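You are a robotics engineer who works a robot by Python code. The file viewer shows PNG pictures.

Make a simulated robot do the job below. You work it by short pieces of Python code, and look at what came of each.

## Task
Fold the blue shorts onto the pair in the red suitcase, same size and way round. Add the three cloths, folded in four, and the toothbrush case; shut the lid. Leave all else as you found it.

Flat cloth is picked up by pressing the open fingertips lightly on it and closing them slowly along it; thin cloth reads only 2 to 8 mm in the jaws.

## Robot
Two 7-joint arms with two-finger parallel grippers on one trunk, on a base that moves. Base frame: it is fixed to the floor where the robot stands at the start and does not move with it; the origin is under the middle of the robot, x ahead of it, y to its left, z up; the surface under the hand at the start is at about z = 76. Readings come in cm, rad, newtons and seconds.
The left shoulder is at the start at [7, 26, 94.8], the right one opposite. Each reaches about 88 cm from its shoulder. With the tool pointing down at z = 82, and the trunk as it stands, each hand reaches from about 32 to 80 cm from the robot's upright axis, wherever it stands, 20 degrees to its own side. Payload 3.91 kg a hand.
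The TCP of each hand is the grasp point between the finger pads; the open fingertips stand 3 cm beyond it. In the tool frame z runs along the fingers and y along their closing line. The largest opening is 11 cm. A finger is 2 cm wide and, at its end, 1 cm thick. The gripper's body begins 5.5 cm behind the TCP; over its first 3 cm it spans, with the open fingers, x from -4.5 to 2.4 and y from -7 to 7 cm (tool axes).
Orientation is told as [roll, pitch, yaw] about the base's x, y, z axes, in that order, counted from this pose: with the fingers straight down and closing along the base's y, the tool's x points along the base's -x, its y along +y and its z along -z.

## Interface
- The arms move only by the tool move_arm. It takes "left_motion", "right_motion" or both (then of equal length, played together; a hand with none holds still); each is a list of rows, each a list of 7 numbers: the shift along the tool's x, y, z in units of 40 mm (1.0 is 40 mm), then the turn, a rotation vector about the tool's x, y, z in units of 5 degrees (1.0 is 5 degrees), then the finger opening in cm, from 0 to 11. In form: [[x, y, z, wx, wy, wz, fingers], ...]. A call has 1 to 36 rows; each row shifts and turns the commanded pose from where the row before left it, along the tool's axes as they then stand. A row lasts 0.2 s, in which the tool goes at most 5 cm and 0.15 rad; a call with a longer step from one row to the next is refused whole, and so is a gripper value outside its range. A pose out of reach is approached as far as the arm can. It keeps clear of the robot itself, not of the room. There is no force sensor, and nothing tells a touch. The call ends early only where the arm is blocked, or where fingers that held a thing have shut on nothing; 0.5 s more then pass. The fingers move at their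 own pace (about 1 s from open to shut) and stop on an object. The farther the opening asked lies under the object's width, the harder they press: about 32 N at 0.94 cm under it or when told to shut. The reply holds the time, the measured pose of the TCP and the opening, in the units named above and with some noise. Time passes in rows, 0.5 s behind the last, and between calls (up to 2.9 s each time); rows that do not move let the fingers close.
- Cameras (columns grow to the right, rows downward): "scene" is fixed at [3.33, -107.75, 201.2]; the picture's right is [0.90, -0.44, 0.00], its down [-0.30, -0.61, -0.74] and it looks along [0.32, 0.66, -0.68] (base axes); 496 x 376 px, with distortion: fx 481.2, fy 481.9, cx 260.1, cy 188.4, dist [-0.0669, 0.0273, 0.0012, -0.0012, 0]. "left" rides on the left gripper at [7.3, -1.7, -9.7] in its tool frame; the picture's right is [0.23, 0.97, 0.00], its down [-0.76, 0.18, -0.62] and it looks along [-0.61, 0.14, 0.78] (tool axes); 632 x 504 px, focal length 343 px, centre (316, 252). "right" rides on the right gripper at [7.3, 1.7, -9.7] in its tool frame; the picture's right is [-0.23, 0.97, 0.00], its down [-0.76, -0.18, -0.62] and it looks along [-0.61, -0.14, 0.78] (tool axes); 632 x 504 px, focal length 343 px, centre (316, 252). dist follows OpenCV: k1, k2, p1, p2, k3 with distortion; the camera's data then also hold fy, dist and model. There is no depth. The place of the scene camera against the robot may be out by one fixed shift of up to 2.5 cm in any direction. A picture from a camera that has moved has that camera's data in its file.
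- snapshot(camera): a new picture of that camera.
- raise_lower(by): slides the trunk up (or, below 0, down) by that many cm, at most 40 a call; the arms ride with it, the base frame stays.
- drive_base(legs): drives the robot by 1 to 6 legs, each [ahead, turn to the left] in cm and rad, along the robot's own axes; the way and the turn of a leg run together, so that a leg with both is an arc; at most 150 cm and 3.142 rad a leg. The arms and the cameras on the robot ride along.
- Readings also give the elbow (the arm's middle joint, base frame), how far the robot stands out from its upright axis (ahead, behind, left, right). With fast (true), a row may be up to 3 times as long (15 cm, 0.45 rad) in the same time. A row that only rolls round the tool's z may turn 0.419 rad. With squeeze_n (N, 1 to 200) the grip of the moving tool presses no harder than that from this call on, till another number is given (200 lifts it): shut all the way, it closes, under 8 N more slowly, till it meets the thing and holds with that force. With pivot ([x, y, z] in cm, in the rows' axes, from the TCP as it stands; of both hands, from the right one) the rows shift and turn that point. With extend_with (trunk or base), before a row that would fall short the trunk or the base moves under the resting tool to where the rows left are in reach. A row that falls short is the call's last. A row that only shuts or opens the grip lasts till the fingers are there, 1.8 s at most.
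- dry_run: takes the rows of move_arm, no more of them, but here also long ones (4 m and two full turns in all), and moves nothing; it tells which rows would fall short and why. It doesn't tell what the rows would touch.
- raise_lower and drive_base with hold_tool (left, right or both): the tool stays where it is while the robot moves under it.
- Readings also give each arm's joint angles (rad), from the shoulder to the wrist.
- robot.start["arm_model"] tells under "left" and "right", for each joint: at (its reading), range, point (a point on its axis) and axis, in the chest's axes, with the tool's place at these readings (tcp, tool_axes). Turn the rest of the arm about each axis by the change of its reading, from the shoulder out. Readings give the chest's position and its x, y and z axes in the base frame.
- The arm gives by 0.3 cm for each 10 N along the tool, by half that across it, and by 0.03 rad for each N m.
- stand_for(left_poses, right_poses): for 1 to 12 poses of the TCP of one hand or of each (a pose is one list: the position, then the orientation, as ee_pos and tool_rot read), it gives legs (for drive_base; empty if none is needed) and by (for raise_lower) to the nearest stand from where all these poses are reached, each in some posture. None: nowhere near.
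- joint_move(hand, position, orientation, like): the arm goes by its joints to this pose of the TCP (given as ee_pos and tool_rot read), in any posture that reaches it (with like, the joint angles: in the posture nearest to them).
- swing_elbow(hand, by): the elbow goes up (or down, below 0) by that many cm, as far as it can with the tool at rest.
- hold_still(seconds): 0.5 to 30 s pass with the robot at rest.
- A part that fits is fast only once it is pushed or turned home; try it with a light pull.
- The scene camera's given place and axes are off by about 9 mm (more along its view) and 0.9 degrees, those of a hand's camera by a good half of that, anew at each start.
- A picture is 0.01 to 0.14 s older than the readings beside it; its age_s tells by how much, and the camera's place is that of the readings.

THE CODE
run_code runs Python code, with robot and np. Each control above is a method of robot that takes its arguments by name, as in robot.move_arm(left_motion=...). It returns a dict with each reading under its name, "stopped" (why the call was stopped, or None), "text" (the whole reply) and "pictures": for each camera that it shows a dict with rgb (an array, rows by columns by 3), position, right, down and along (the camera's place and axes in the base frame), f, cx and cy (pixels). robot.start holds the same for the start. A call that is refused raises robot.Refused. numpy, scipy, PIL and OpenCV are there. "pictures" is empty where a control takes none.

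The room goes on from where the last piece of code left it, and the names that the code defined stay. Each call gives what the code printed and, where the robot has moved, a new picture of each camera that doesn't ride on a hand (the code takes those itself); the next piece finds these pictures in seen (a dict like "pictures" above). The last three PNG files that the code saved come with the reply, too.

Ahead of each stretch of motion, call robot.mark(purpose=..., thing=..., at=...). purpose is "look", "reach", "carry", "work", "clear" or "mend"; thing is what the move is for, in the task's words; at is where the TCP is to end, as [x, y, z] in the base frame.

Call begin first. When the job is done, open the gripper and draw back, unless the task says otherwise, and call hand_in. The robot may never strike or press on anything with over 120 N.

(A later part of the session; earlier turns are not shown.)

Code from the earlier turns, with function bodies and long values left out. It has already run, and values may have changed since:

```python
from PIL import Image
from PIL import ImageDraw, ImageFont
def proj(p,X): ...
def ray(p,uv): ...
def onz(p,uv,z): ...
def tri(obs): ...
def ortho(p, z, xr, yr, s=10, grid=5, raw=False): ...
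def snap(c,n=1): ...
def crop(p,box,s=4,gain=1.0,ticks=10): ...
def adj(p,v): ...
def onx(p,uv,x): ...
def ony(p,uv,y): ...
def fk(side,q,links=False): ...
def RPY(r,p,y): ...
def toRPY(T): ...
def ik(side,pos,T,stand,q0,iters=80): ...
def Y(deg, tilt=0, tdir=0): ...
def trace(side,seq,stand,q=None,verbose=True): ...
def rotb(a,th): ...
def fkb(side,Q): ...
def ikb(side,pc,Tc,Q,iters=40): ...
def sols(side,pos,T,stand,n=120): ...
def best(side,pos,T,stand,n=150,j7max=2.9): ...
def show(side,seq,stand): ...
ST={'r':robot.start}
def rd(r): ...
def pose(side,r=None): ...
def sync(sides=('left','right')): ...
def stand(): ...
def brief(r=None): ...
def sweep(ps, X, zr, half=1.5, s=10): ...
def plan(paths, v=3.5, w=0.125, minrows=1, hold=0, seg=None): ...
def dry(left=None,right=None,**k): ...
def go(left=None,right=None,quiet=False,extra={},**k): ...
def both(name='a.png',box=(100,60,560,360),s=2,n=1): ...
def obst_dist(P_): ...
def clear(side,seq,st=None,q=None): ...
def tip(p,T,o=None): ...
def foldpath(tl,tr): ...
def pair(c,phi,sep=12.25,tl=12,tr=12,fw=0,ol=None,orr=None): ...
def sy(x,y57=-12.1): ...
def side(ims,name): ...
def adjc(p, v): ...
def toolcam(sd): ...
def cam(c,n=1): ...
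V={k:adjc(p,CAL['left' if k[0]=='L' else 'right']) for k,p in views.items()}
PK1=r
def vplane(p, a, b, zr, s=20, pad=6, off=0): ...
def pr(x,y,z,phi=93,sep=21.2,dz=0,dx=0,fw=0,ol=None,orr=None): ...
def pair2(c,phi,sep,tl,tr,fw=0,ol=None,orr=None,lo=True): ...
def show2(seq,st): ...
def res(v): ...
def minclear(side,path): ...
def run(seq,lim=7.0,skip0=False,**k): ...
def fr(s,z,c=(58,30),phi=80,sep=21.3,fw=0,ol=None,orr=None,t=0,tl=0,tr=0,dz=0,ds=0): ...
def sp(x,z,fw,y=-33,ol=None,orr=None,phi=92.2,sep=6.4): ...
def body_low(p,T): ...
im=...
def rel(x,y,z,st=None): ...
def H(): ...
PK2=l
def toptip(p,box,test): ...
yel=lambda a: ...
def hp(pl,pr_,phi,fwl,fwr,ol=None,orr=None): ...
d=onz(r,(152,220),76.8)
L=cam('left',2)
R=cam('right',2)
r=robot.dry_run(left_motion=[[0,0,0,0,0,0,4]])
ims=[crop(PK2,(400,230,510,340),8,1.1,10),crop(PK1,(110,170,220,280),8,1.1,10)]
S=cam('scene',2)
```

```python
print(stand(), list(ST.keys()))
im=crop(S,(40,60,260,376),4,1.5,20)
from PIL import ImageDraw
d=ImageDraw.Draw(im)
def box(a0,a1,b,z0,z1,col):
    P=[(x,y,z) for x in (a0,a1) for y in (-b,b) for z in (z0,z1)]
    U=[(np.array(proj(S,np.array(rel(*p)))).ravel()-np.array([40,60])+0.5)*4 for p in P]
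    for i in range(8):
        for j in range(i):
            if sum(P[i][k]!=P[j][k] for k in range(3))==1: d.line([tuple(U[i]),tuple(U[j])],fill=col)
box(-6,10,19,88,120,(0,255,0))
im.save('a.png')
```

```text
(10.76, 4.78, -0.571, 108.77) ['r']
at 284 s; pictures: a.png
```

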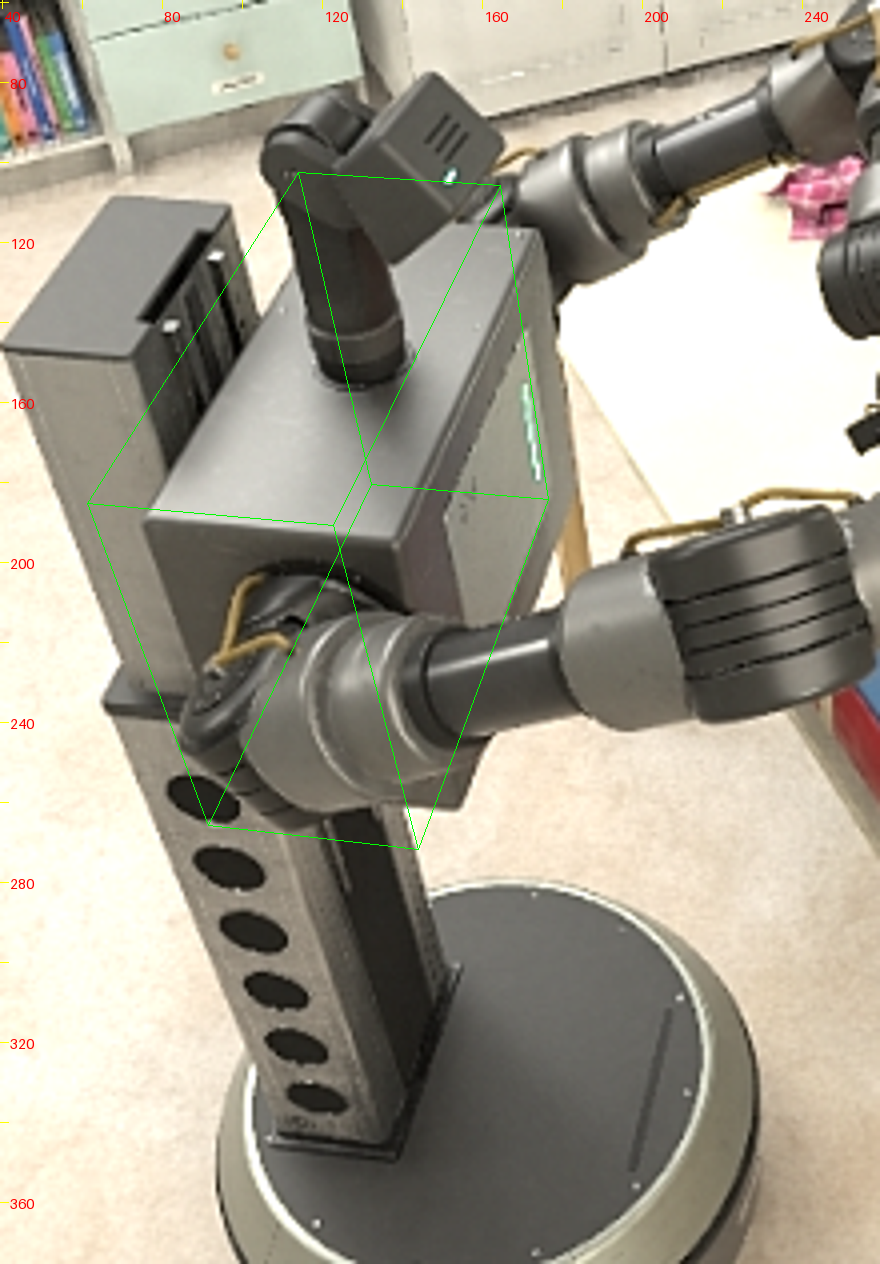

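```python
def pk(z,pl=(71.9,66.7),pr=(72.07,59.05),phl=98,phr=78,tl=17,tr=17,ol=3.6,orr=3.6):
    return (tip((*pl,z),Y(phl+180,tl,phl+180),ol), tip((*pr,z),Y(phr,tr,phr),orr))
w=pk(76); w2=pair2((72,62.9,76),90,7.65,17,17,0,3.6,3.6)
print(np.round(w[0][0],1),np.round(w2[0][0],1),np.round(w[1][0],1),np.round(w2[1][0],1))
print(np.round(w[0][1],2));print(np.round(w2[0][1],2))
for st in [(28,24,np.radians(45)),(26,26,np.radians(40)),(24,26,np.radians(40)),(30,24,np.radians(36)),(27,20,np.radians(44)),(30,23,np.radians(44))]:
    st=(*st,108.8); print(np.round(st,2))
    show2([pk(76),pair2((68,58,104),105,19,0,0,0)],st)
```

```text
[71.8 67.6 78.9] [72.  67.6 78.9] [71.9 58.2 78.9] [72.  58.2 78.9]
[[-0.13  0.99  0.04]
 [ 0.95  0.14 -0.29]
 [-0.29  0.   -0.96]]
[[ 0.    1.   -0.  ]
 [ 0.96 -0.   -0.29]
 [-0.29 -0.   -0.96]]
[ 28.    24.     0.79 108.8 ]
 l [72. 68. 79.] m0.25 j7 0.5 cl68 r [72. 58. 79.] m0.48 j7 2.5 cl18
 l [ 66.  67. 107.] m0.29 j7 0.7 cl60 r [ 70.  49. 107.] m0.33 j7 2.0 cl17
[ 26.   26.    0.7 108.8]
 l [72. 68. 79.] m0.35 j7 0.5 cl69 r [72. 58. 79.] m0.49 j7 2.4 cl19
 l [ 66.  67. 107.] m0.25 j7 0.9 cl61 r [ 70.  49. 107.] m0.28 j7 1.9 cl18
[ 24.   26.    0.7 108.8]
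 l [72. 68. 79.] m0.26 j7 0.6 cl68 r [72. 58. 79.] m0.46 j7 2.3 cl20
 l [ 66.  67. 107.] m0.28 j7 0.8 cl61 r [ 70.  49. 107.] m0.35 j7 1.9 cl20
[ 30.    24.     0.63 108.8 ]
 l [72. 68. 79.] m0.42 j7 0.6 cl70 r [72. 58. 79.] m0.42 j7 2.4 cl16
 l [ 66.  67. 107.] m0.20 j7 1.0 cl62 r [ 70.  49. 107.] m0.43 j7 2.1 cl17
[ 27.    20.     0.77 108.8 ]
 l [72. 68. 79.] m0.15 j7 0.4 cl64 r [72. 58. 79.] m0.53 j7 2.4 cl16
 l [ 66.  67. 107.] m0.16 j7 0.5 cl60 r [ 70.  49. 107.] m0.21 j7 2.1 cl17
[ 30.    23.     0.77 108.8 ]
 l [72. 68. 79.] m0.37 j7 0.5 cl69 r [72. 58. 79.] m0.52 j7 2.5 cl17
 l [ 66.  67. 107.] m0.33 j7 0.8 cl61 r [ 70.  49. 107.] m0.43 j7 2.1 cl16
at 284 s; pictures: none, as the robot has not moved
```

```python
robot.mark(purpose='reach',thing='pink cloth',at=[72,63,79])
run([(tip(rel(46,13,96),Y(H()+262,6,H()+262),4.5),tip(rel(44,-8,96),Y(H()+72,6,H()+72),4.5))],v=3.5)
r=rd(robot.drive_base(legs=[[0,1.71],[27,-0.44]])); sync(); brief(); print(r['stopped'])
L=cam('left',2); R=cam('right',2)
side([ortho(p,76.5,(62,94),(46,80),s=22,grid=5) for p in (L,R)],'a.png')
```

```text
left clear [13.1]
right clear [23.5]
rows 9 every row is in reach
rows 9
t 286.7 stopped None base [10.8, 4.65, -0.571] chest [10.74, 4.8, 108.72]
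  left [56.7, -8.87, 98.98] [   0.2   -6.  -130.5] open 4.47 q [ 2.16  0.42 -1.83  1.99 -1.22  0.49  1.48] elb [62.9, 17.3, 128.0] cmd [56.69 -8.91 98.98]
  right [43.12, -25.96, 98.95] [-0.1 -6.  39.5] open 4.53 q [ 2.18  0.31 -1.8   2.05 -1.16  0.44  2.11] elb [23.9, -44.6, 129.4] cmd [ 43.21 -25.93  98.98]
t 293.3 stopped None base [26.62, 26.38, 0.718] chest [26.39, 26.1, 108.72]
  left [52.74, 66.21, 99.05] [ -0.1  -6.1 -57.5] open 4.47 q [ 2.16  0.42 -1.83  1.98 -1.22  0.5   1.46] elb [29.5, 79.6, 127.9] cmd [52.74 66.21 99.05]
  right [65.15, 48.37, 99.02] [  0.   -5.9 113. ] open 4.53 q [ 2.18  0.31 -1.8   2.04 -1.16  0.45  2.1 ] elb [77.6, 24.6, 129.3] cmd [65.15 48.37 99.02]
None
at 293 s; pictures: scene, a.png
```

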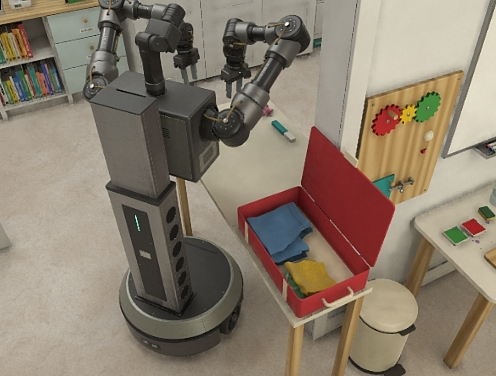

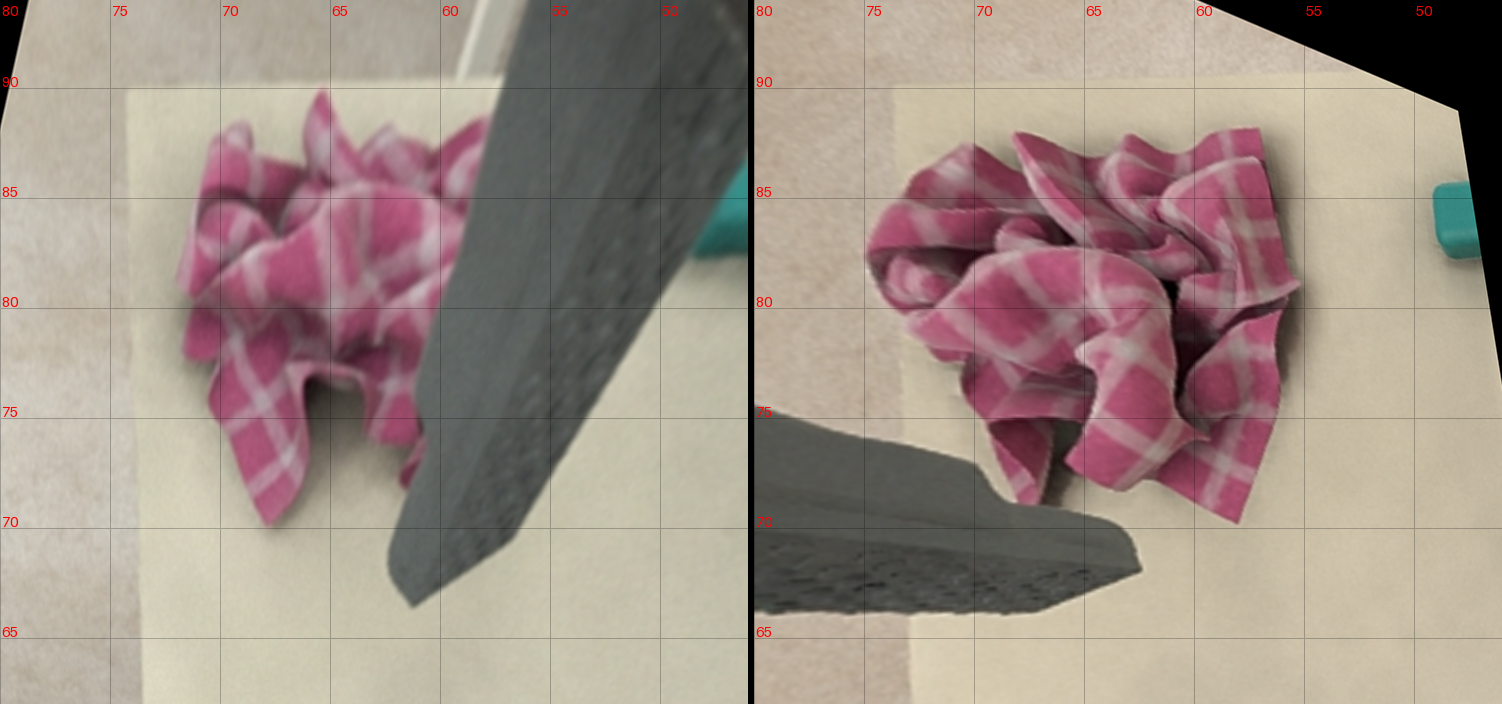

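```python
V['LP1']=L; V['RP1']=R
run([pk(88,pl=(68.5,68.5),pr=(70,56.5),tl=14,tr=14,ol=4,orr=4),pk(83,pl=(71.3,67.4),pr=(71.6,58.5),ol=3.8,orr=3.8)],v=[3.4,2])
L=cam('left',2); R=cam('right',2)
side([ortho(p,76.3,(65,82),(53,74),s=40,grid=5) for p in (L,R)],'a.png')
both('b.png',(120,0,520,300))
```

```text
left clear [68.8, 69.3]
right clear [17.9, 18.8]
rows 10 every row is in reach
rows 10
t 295.9 stopped None base [26.62, 26.38, 0.718] chest [26.48, 26.11, 108.7]
  left [71.21, 68.27, 85.85] [  0.  -16.9 -82. ] open 3.8 q [ 1.82 -0.02 -2.12  1.01 -1.03  0.75  0.59] elb [45.1, 71.9, 116.3] cmd [71.18 68.27 85.87]
  right [71.47, 57.62, 85.83] [  0.1 -17.   78. ] open 3.73 q [ 1.86  0.24 -1.92  1.79 -1.05 -0.02  2.48] elb [80.1, 30.1, 118.3] cmd [71.42 57.64 85.87]
at 296 s; pictures: scene, a.png, b.png
```

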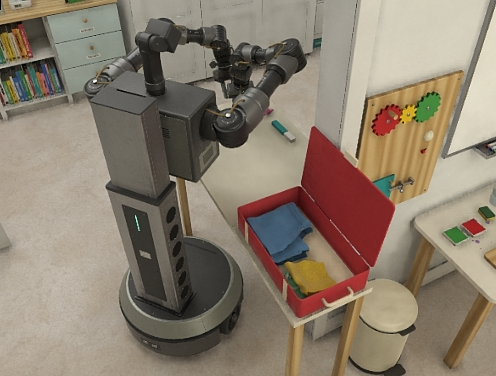

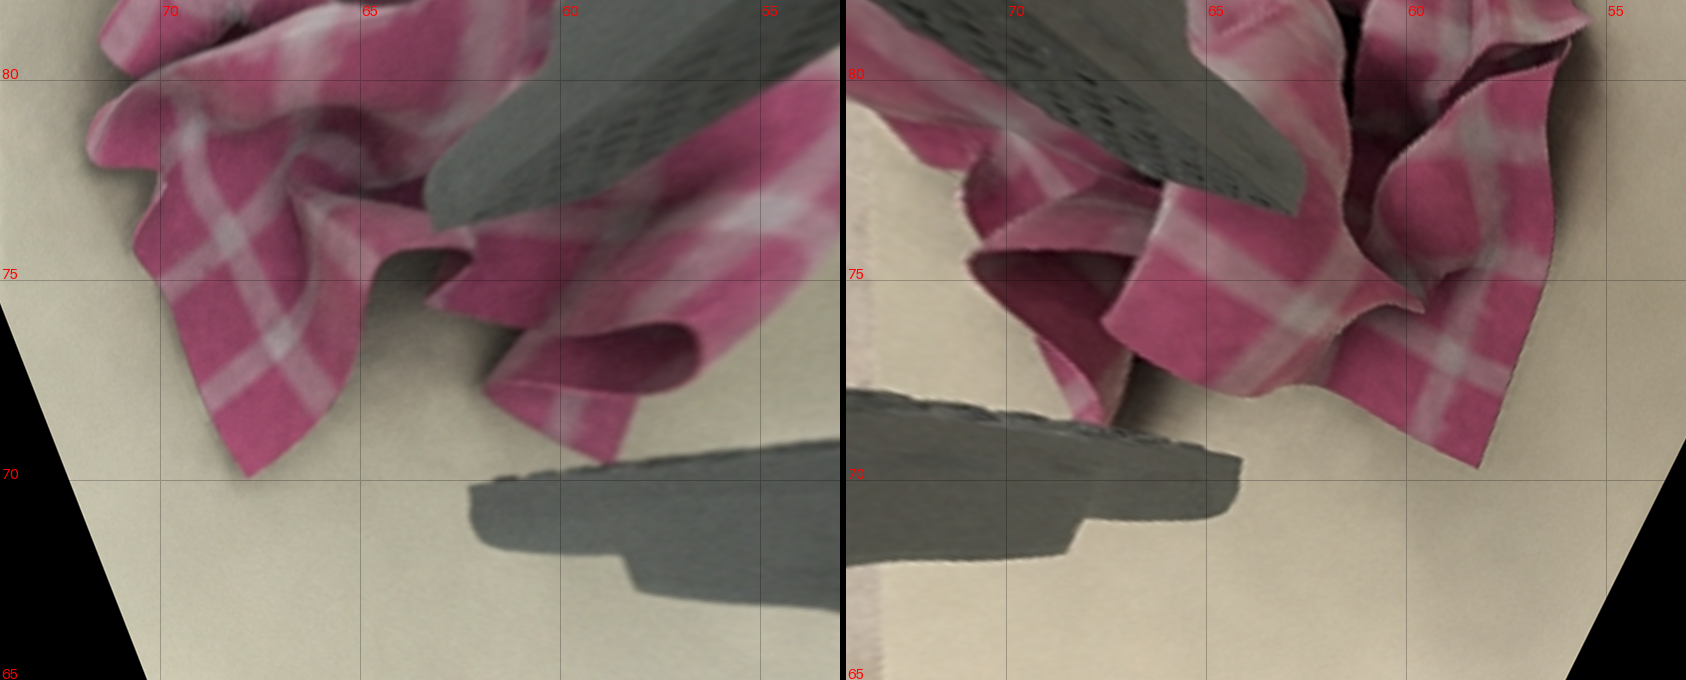

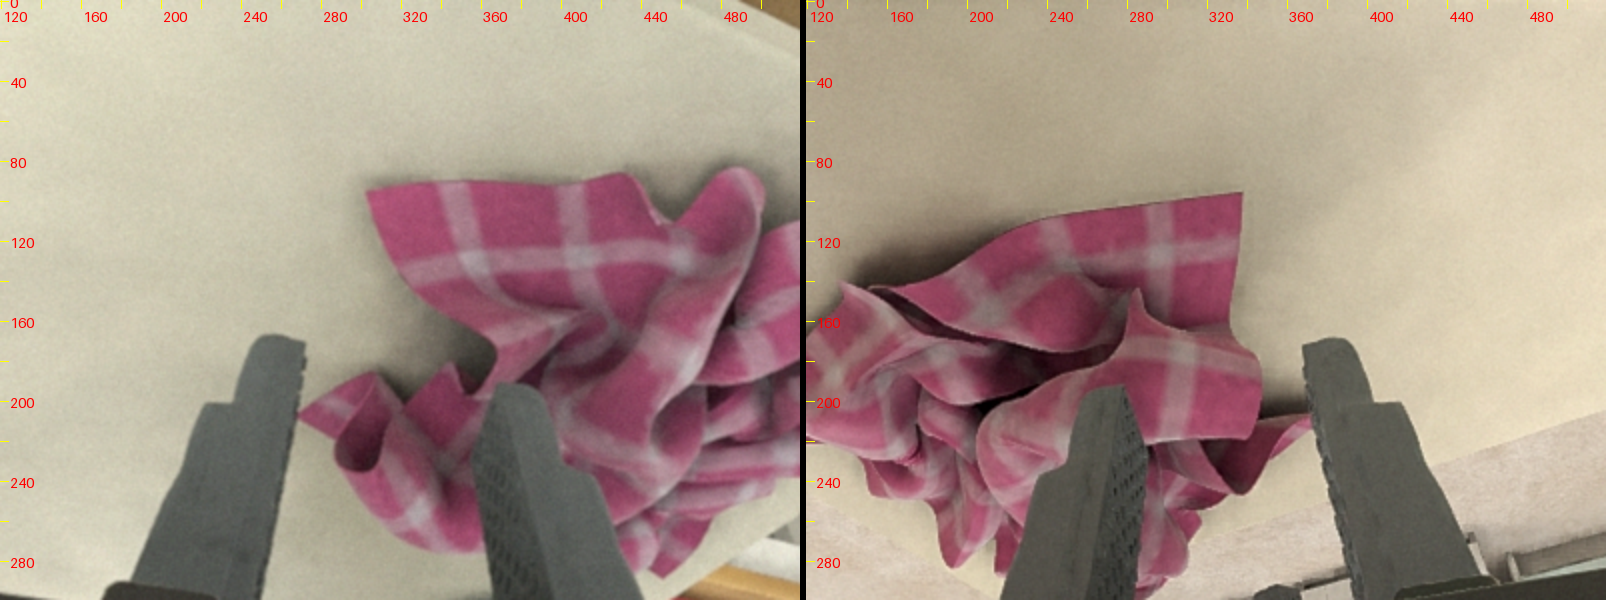

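```python
V['LP2']=L; V['RP2']=R
def epi(src,uv,dst,box,s,zs=(76.2,77,78,79,80)):
    im=crop(dst,box,s,1.1,10); d=ImageDraw.Draw(im)
    for z in zs:
        X=np.array(onz(src,uv,z)).ravel(); u=(np.array(proj(dst,X)).ravel()-np.array(box[:2])+0.5)*s
        d.ellipse([u[0]-4,u[1]-4,u[0]+4,u[1]+4],outline=(0,255,0)); d.text((u[0]+5,u[1]),str(z),fill=(0,255,0))
    return im
print([np.round(onz(R,(285.5,144),z),1) for z in (76.2,77,78,79)], np.round(R['position'],1), np.round(L['position'],1))
side([epi(R,(285.5,144),PK2,(385,250,455,330),10),epi(R,(285.5,144),L,(260,170,370,280),7),crop(R,(230,85,360,225),6,1.1,10)],'a.png')
print(np.round(tri([(L,(269,206)),(R,(338,96))]),2) if False else tri([(L,(269,206)),(R,(338,96))]))
```

```text
[array([74.2, 59.6, 76.2]), array([74. , 59.1, 77. ]), array([73.6, 58.4, 78. ]), array([73.3, 57.8, 79. ])] [68.1 48.  93.4] [68.3 77.6 92.9]
(array([70.41, 58.49, 75.88]), [array([-1. , -0.4]), array([-1.3,  0.8])])
at 296 s; pictures: none, as the robot has not moved
```

View /workdir/runs/start0/a.png

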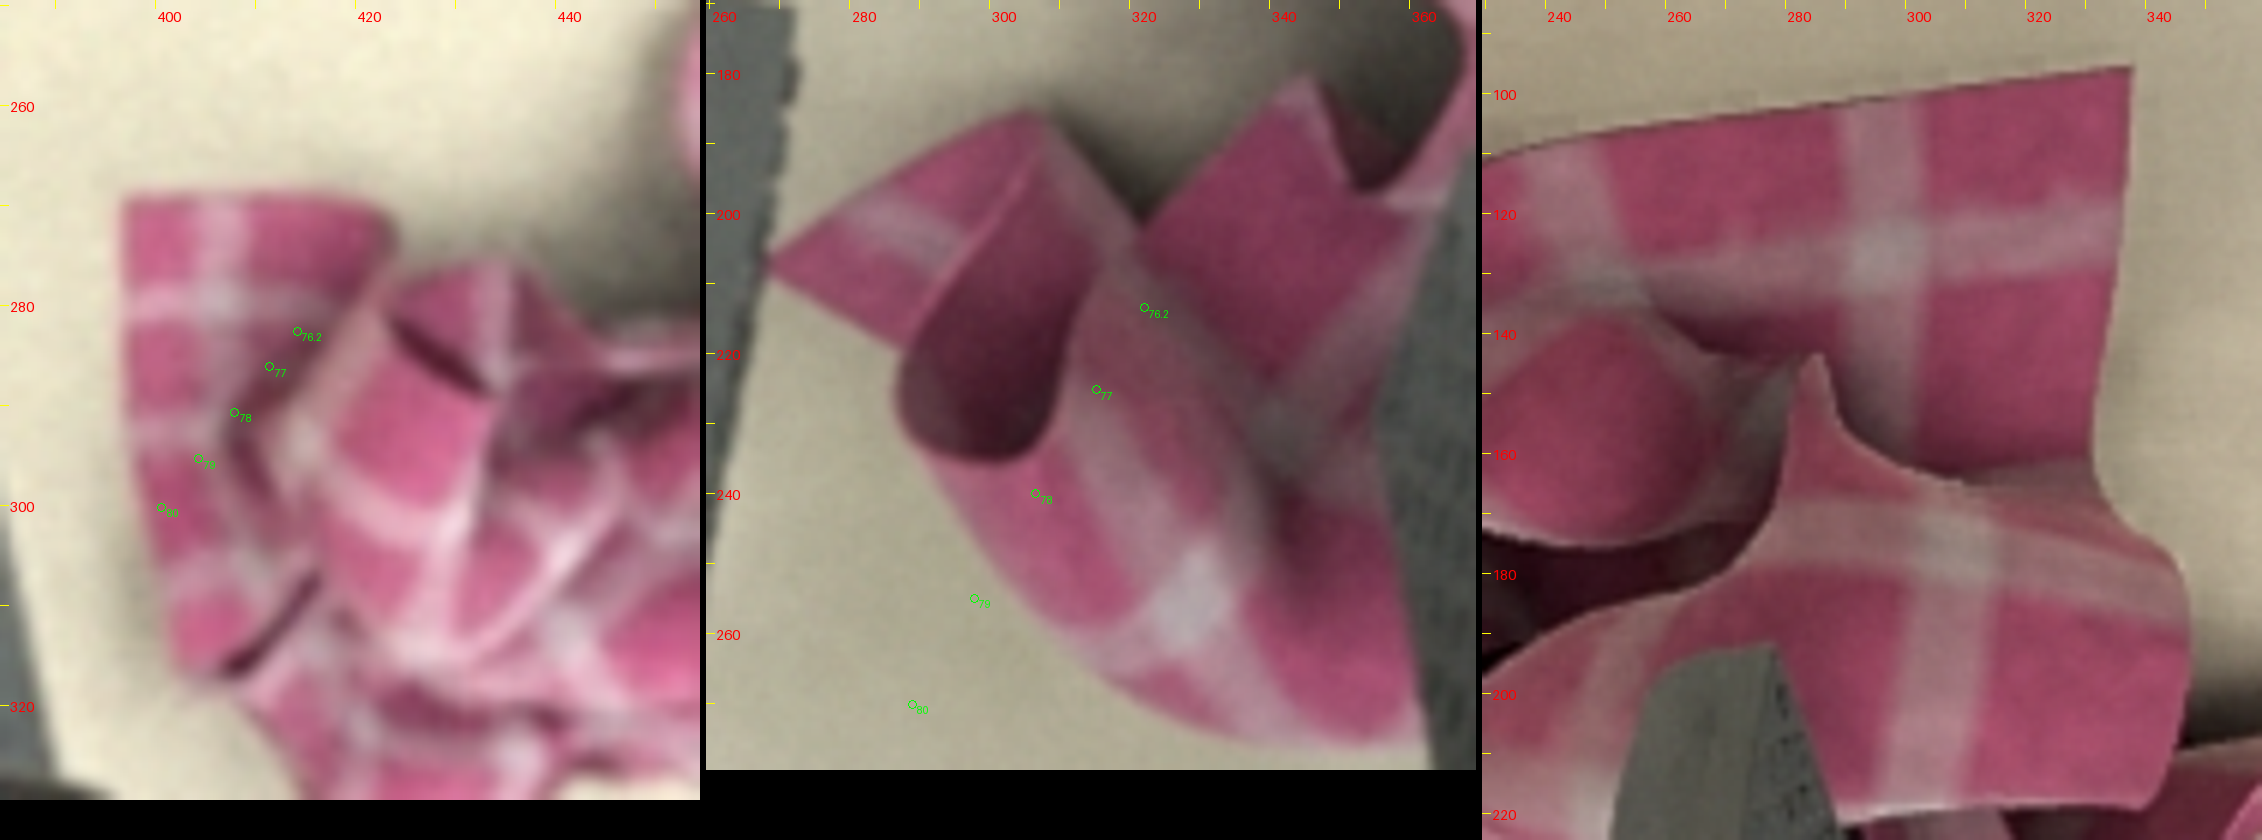

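```python
robot.mark(purpose='reach',thing='pink cloth',at=[72,58.8,78.9])
TR=Y(68,10,68)
run([(None,tip((70.9,57.8,79),TR,3.5)),(None,tip((71.1,58.1,76.9),TR,3.5)),(None,tip((72.05,59.3,75.95),TR,3.5))],v=[2,1.2,0.9])
R=cam('right',1); a=crop(R,(200,80,440,280),4,1.1,20)
go(right=[(None,None,0)],seg=[5],hold=2)
R=cam('right',1); b=crop(R,(200,80,440,280),4,1.1,20)
side([a,b],'a.png')
```

```text
right clear [19.3, 19.9, 20.0]
rows 7 every row is in reach
rows 7
t 297.6 stopped None base [26.61, 26.38, 0.718] chest [26.4, 26.06, 108.73]
  left [71.16, 68.22, 85.92] [  0.  -16.9 -82. ] open 3.8 q [ 1.82 -0.02 -2.12  1.01 -1.03  0.75  0.59] elb [45.1, 71.9, 116.3] cmd [71.18 68.27 85.87]
  right [71.84, 58.74, 79.18] [-0.1 -9.9 67.9] open 3.4 q [ 1.74  0.12 -1.99  1.58 -1.08  0.02  2.56] elb [78.3, 34.2, 113.9] cmd [71.85 58.82 78.9 ]
rows 8
t 300.3 stopped None base [26.63, 26.39, 0.718] chest [26.44, 26.09, 108.72]
  left [71.19, 68.25, 85.9] [  0.  -16.9 -82. ] open 3.8 q [ 1.82 -0.02 -2.12  1.01 -1.03  0.75  0.59] elb [45.2, 71.9, 116.3] cmd [71.18 68.27 85.87]
  right [71.94, 58.83, 79.19] [ -0.3 -10.3  68.1] open 0.0 q [ 1.74  0.12 -1.99  1.58 -1.08  0.01  2.56] elb [78.3, 34.2, 113.9] cmd [71.85 58.82 78.9 ]
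at 300 s; pictures: scene, a.png
```

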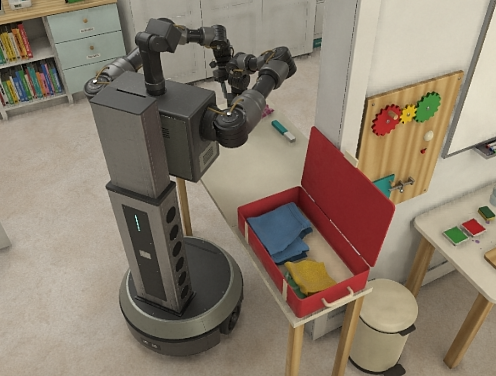

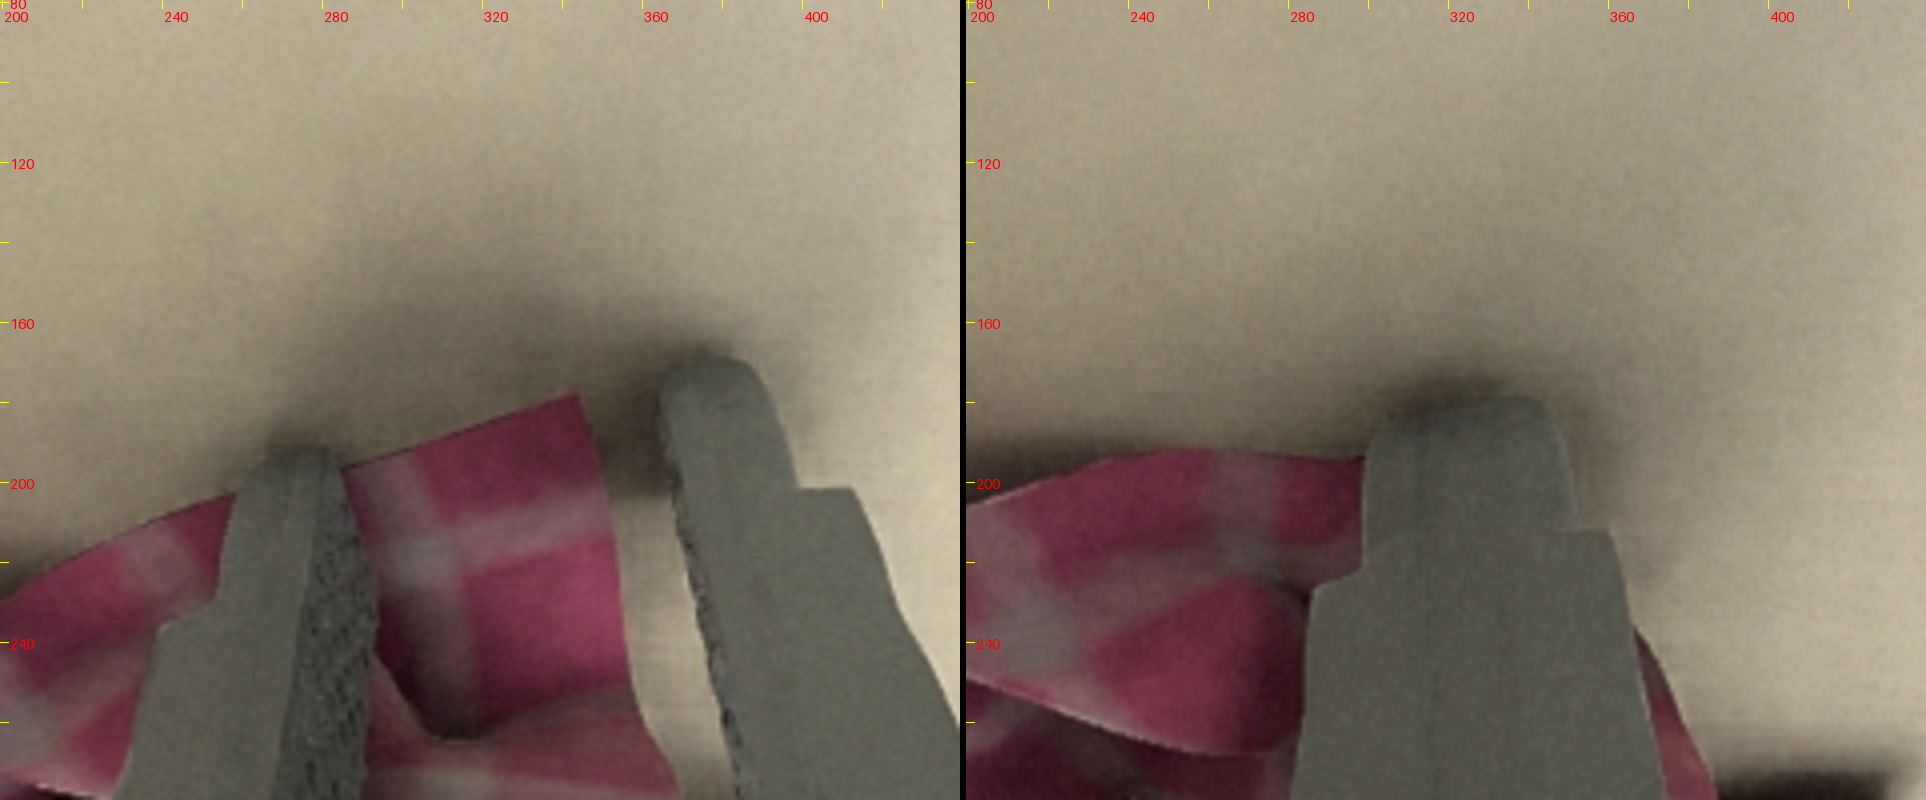

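```python
robot.mark(purpose='mend',thing='pink cloth',at=[72.6,58.8,80])
TR=Y(70,6,70)
run([(None,tip((72.0,59.0,76.9),Y(68,9,68),0.6)),(None,tip((72.3,58.9,77.4),TR,3.5))],seg=[1,3])
R=cam('right',2); L=cam('left',2)
side([crop(R,(200,80,440,280),4,1.1,20),ortho(R,76.2,(67,80),(54,67),s=60,grid=1)],'a.png')
side([ortho(p,76.3,(65,82),(53,74),s=40,grid=5) for p in (L,R)],'b.png')
```

```text
right clear [20.2, 20.2]
rows 5 every row is in reach
rows 5
t 301.6 stopped None base [26.63, 26.39, 0.718] chest [26.49, 26.13, 108.72]
  left [71.23, 68.28, 85.88] [  0.  -16.9 -82. ] open 3.8 q [ 1.82 -0.02 -2.12  1.01 -1.03  0.75  0.59] elb [45.2, 71.9, 116.3] cmd [71.18 68.27 85.87]
  right [72.24, 58.64, 80.34] [-0.1 -5.8 69.9] open 3.5 q [ 1.76  0.1  -1.99  1.52 -1.12  0.13  2.49] elb [77.7, 34.8, 114.7] cmd [72.19 58.61 80.38]
at 302 s; pictures: scene, a.png, b.png
```

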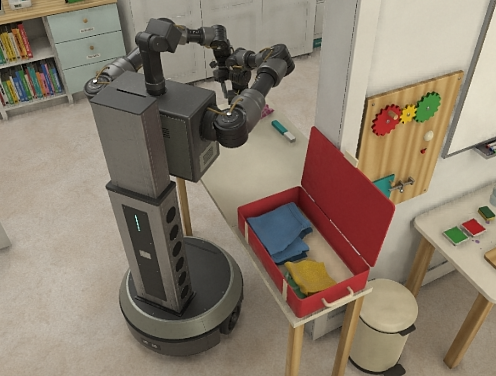

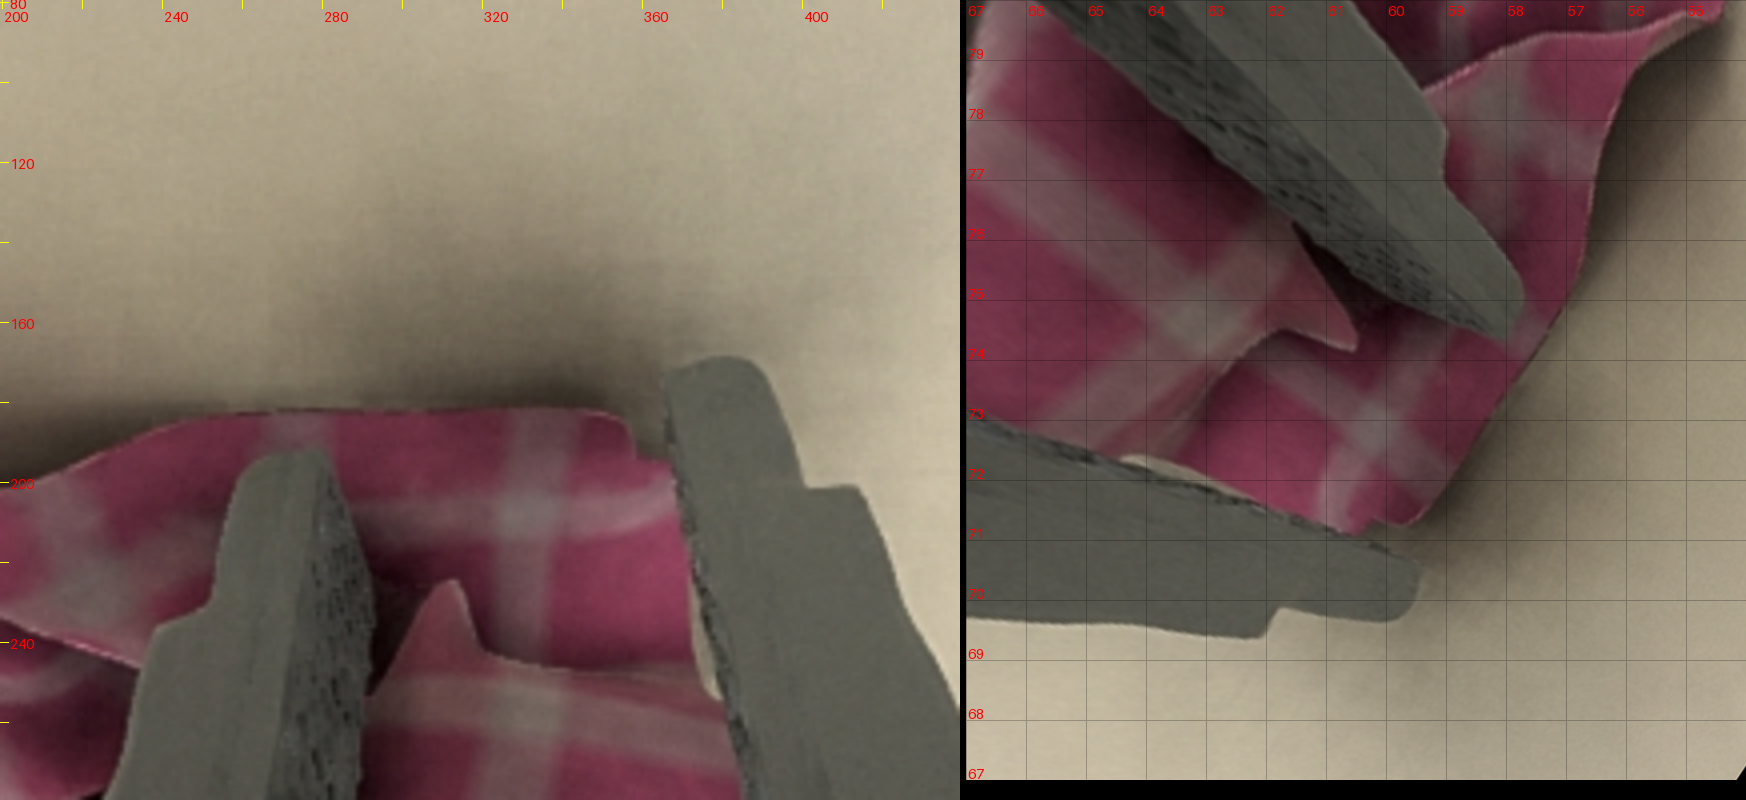

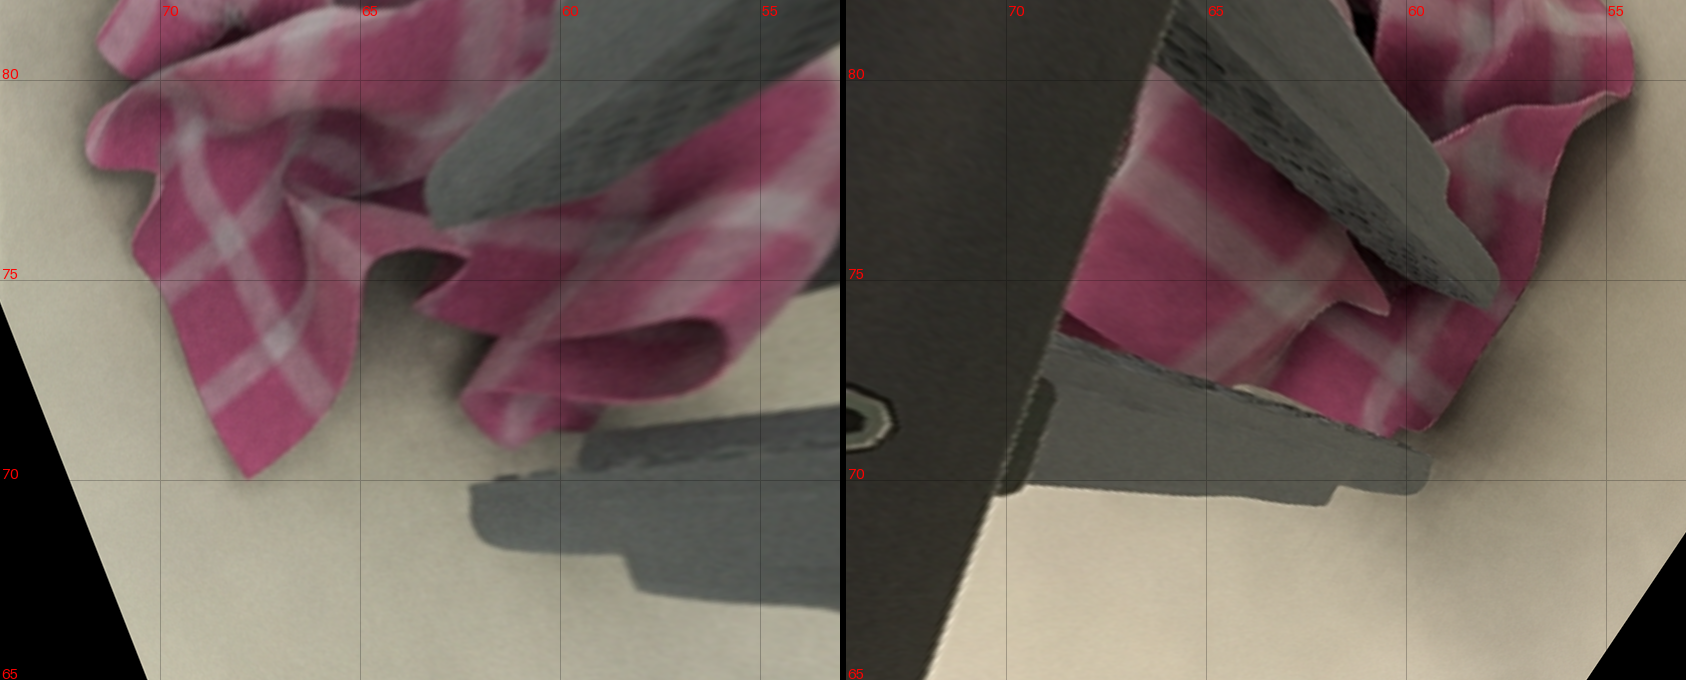

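```python
C=np.array([70.8,59.5]); a_=np.radians(62); e=np.array([np.cos(a_),np.sin(a_)]); n=np.array([np.sin(a_),-np.cos(a_)])
TR=Y(62,6,62)
P=lambda de,dn,z:(*(C+de*e+dn*n),z)
run([(None,tip(P(0.3,1.0,79.2),Y(67,6,67),3.6)),(None,tip(P(1.3,-1.3,78.9),TR,3.6)),(None,tip(P(1.6,-1.3,77.05),TR,3.6)),(None,tip(P(1.7,1.25,76.9),TR,3.6))],v=[1.8,1.8,1.2,0.9])
R=cam('right',2); L=cam('left',2)
side([crop(R,(200,80,440,280),4,1.1,20),crop(L,(220,130,420,330),4,1.1,20)],'a.png')
```

```text
right clear [20.5, 20.8, 21.4, 20.9]
rows 8 every row is in reach
rows 8
t 303.6 stopped None base [26.63, 26.39, 0.718] chest [26.5, 26.12, 108.73]
  left [71.23, 68.28, 85.87] [  0.  -16.9 -82. ] open 3.8 q [ 1.82 -0.02 -2.12  1.01 -1.03  0.75  0.59] elb [45.2, 71.9, 116.3] cmd [71.18 68.27 85.87]
  right [72.68, 60.12, 79.85] [ 0.  -5.8 62. ] open 3.5 q [ 1.74  0.06 -1.98  1.43 -1.14  0.14  2.59] elb [76.8, 36.0, 113.9] cmd [72.55 60.14 79.88]
at 304 s; pictures: scene, a.png
```

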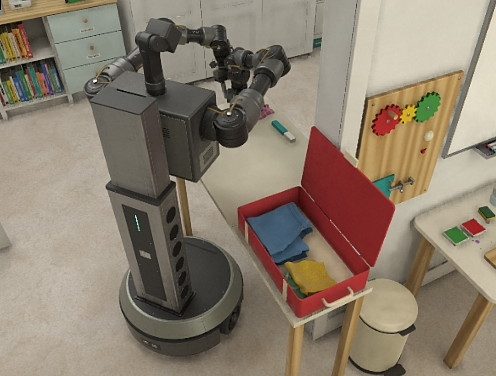

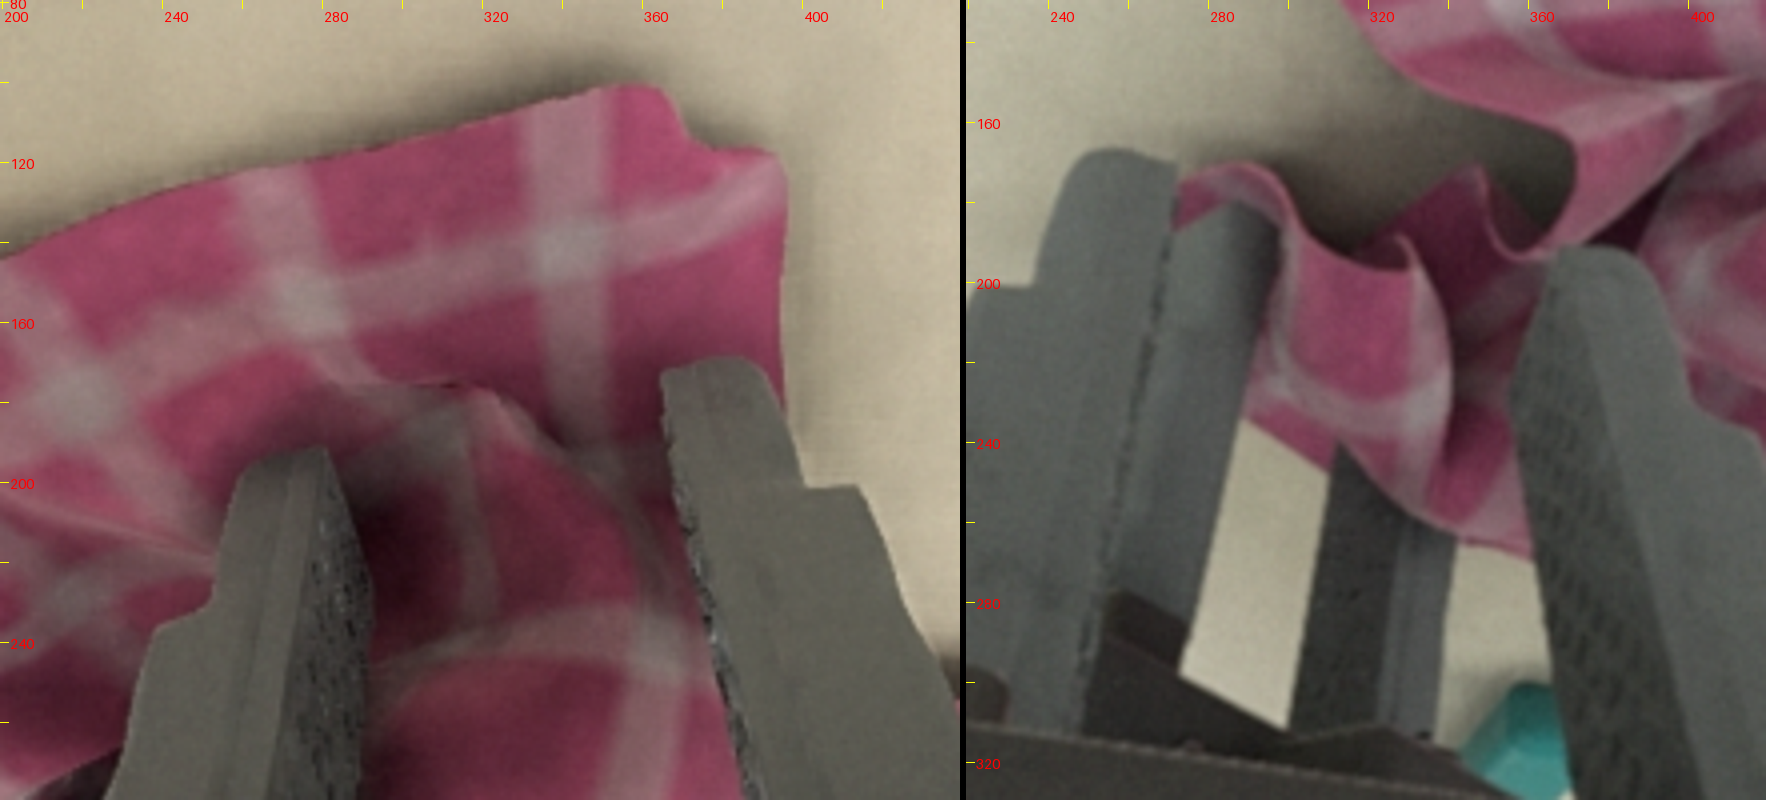

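```python
side([ortho(R,76.3,(66,80),(53,67),s=60,grid=1),crop(R,(60,0,560,340),2,1.1,20)],'a.png')
print(np.round(R['position'],1))
```

```text
[67.6 53.3 89.2]
at 304 s; pictures: a.png
```

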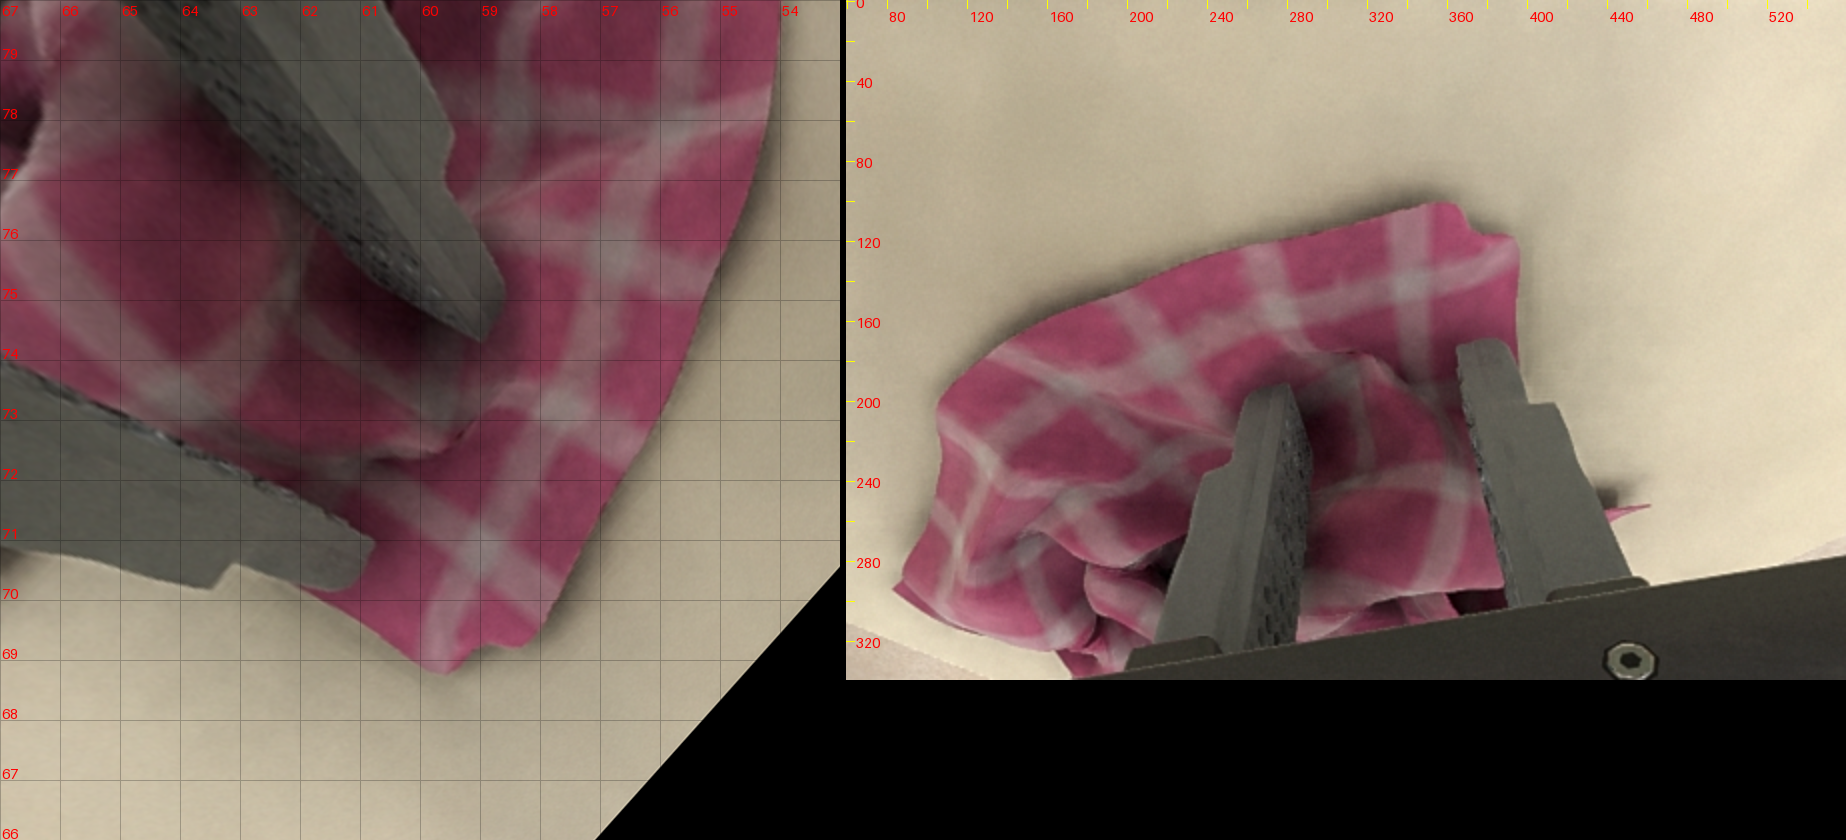

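```python
C=np.array([68.3,58.75]); a_=np.radians(61); e=np.array([np.cos(a_),np.sin(a_)]); n=np.array([np.sin(a_),-np.cos(a_)])
TR=Y(62,6,62)
P=lambda de,dn,z:(*(C+de*e+dn*n),z)
run([(None,tip((72.6,59.9,79.4),TR,3.6)),(None,tip(P(1.4,1.9,80),TR,3.6)),(None,tip(P(1.6,1.2,78.5),TR,3.6)),(None,tip(P(1.6,1.2,76.8),TR,3.6))],v=[1.6,2,1.6,1.2])
R=cam('right',2); L=cam('left',2)
side([ortho(R,76.3,(65,79),(53,67),s=60,grid=1),crop(R,(200,80,440,280),4,1.1,20)],'a.png')
```

```text
right clear [20.7, 20.7, 20.7, 20.9]
rows 7 every row is in reach
rows 7
t 305.4 stopped None base [26.63, 26.39, 0.718] chest [26.5, 26.14, 108.74]
  left [71.23, 68.29, 85.86] [  0.  -16.9 -82. ] open 3.8 q [ 1.82 -0.02 -2.12  1.01 -1.03  0.75  0.59] elb [45.2, 71.9, 116.3] cmd [71.18 68.27 85.87]
  right [70.04, 59.31, 79.74] [-0.1 -5.8 62. ] open 3.5 q [ 1.74  0.05 -1.96  1.52 -1.15  0.1   2.68] elb [76.7, 36.1, 114.1] cmd [69.98 59.29 79.78]
at 305 s; pictures: scene, a.png
```

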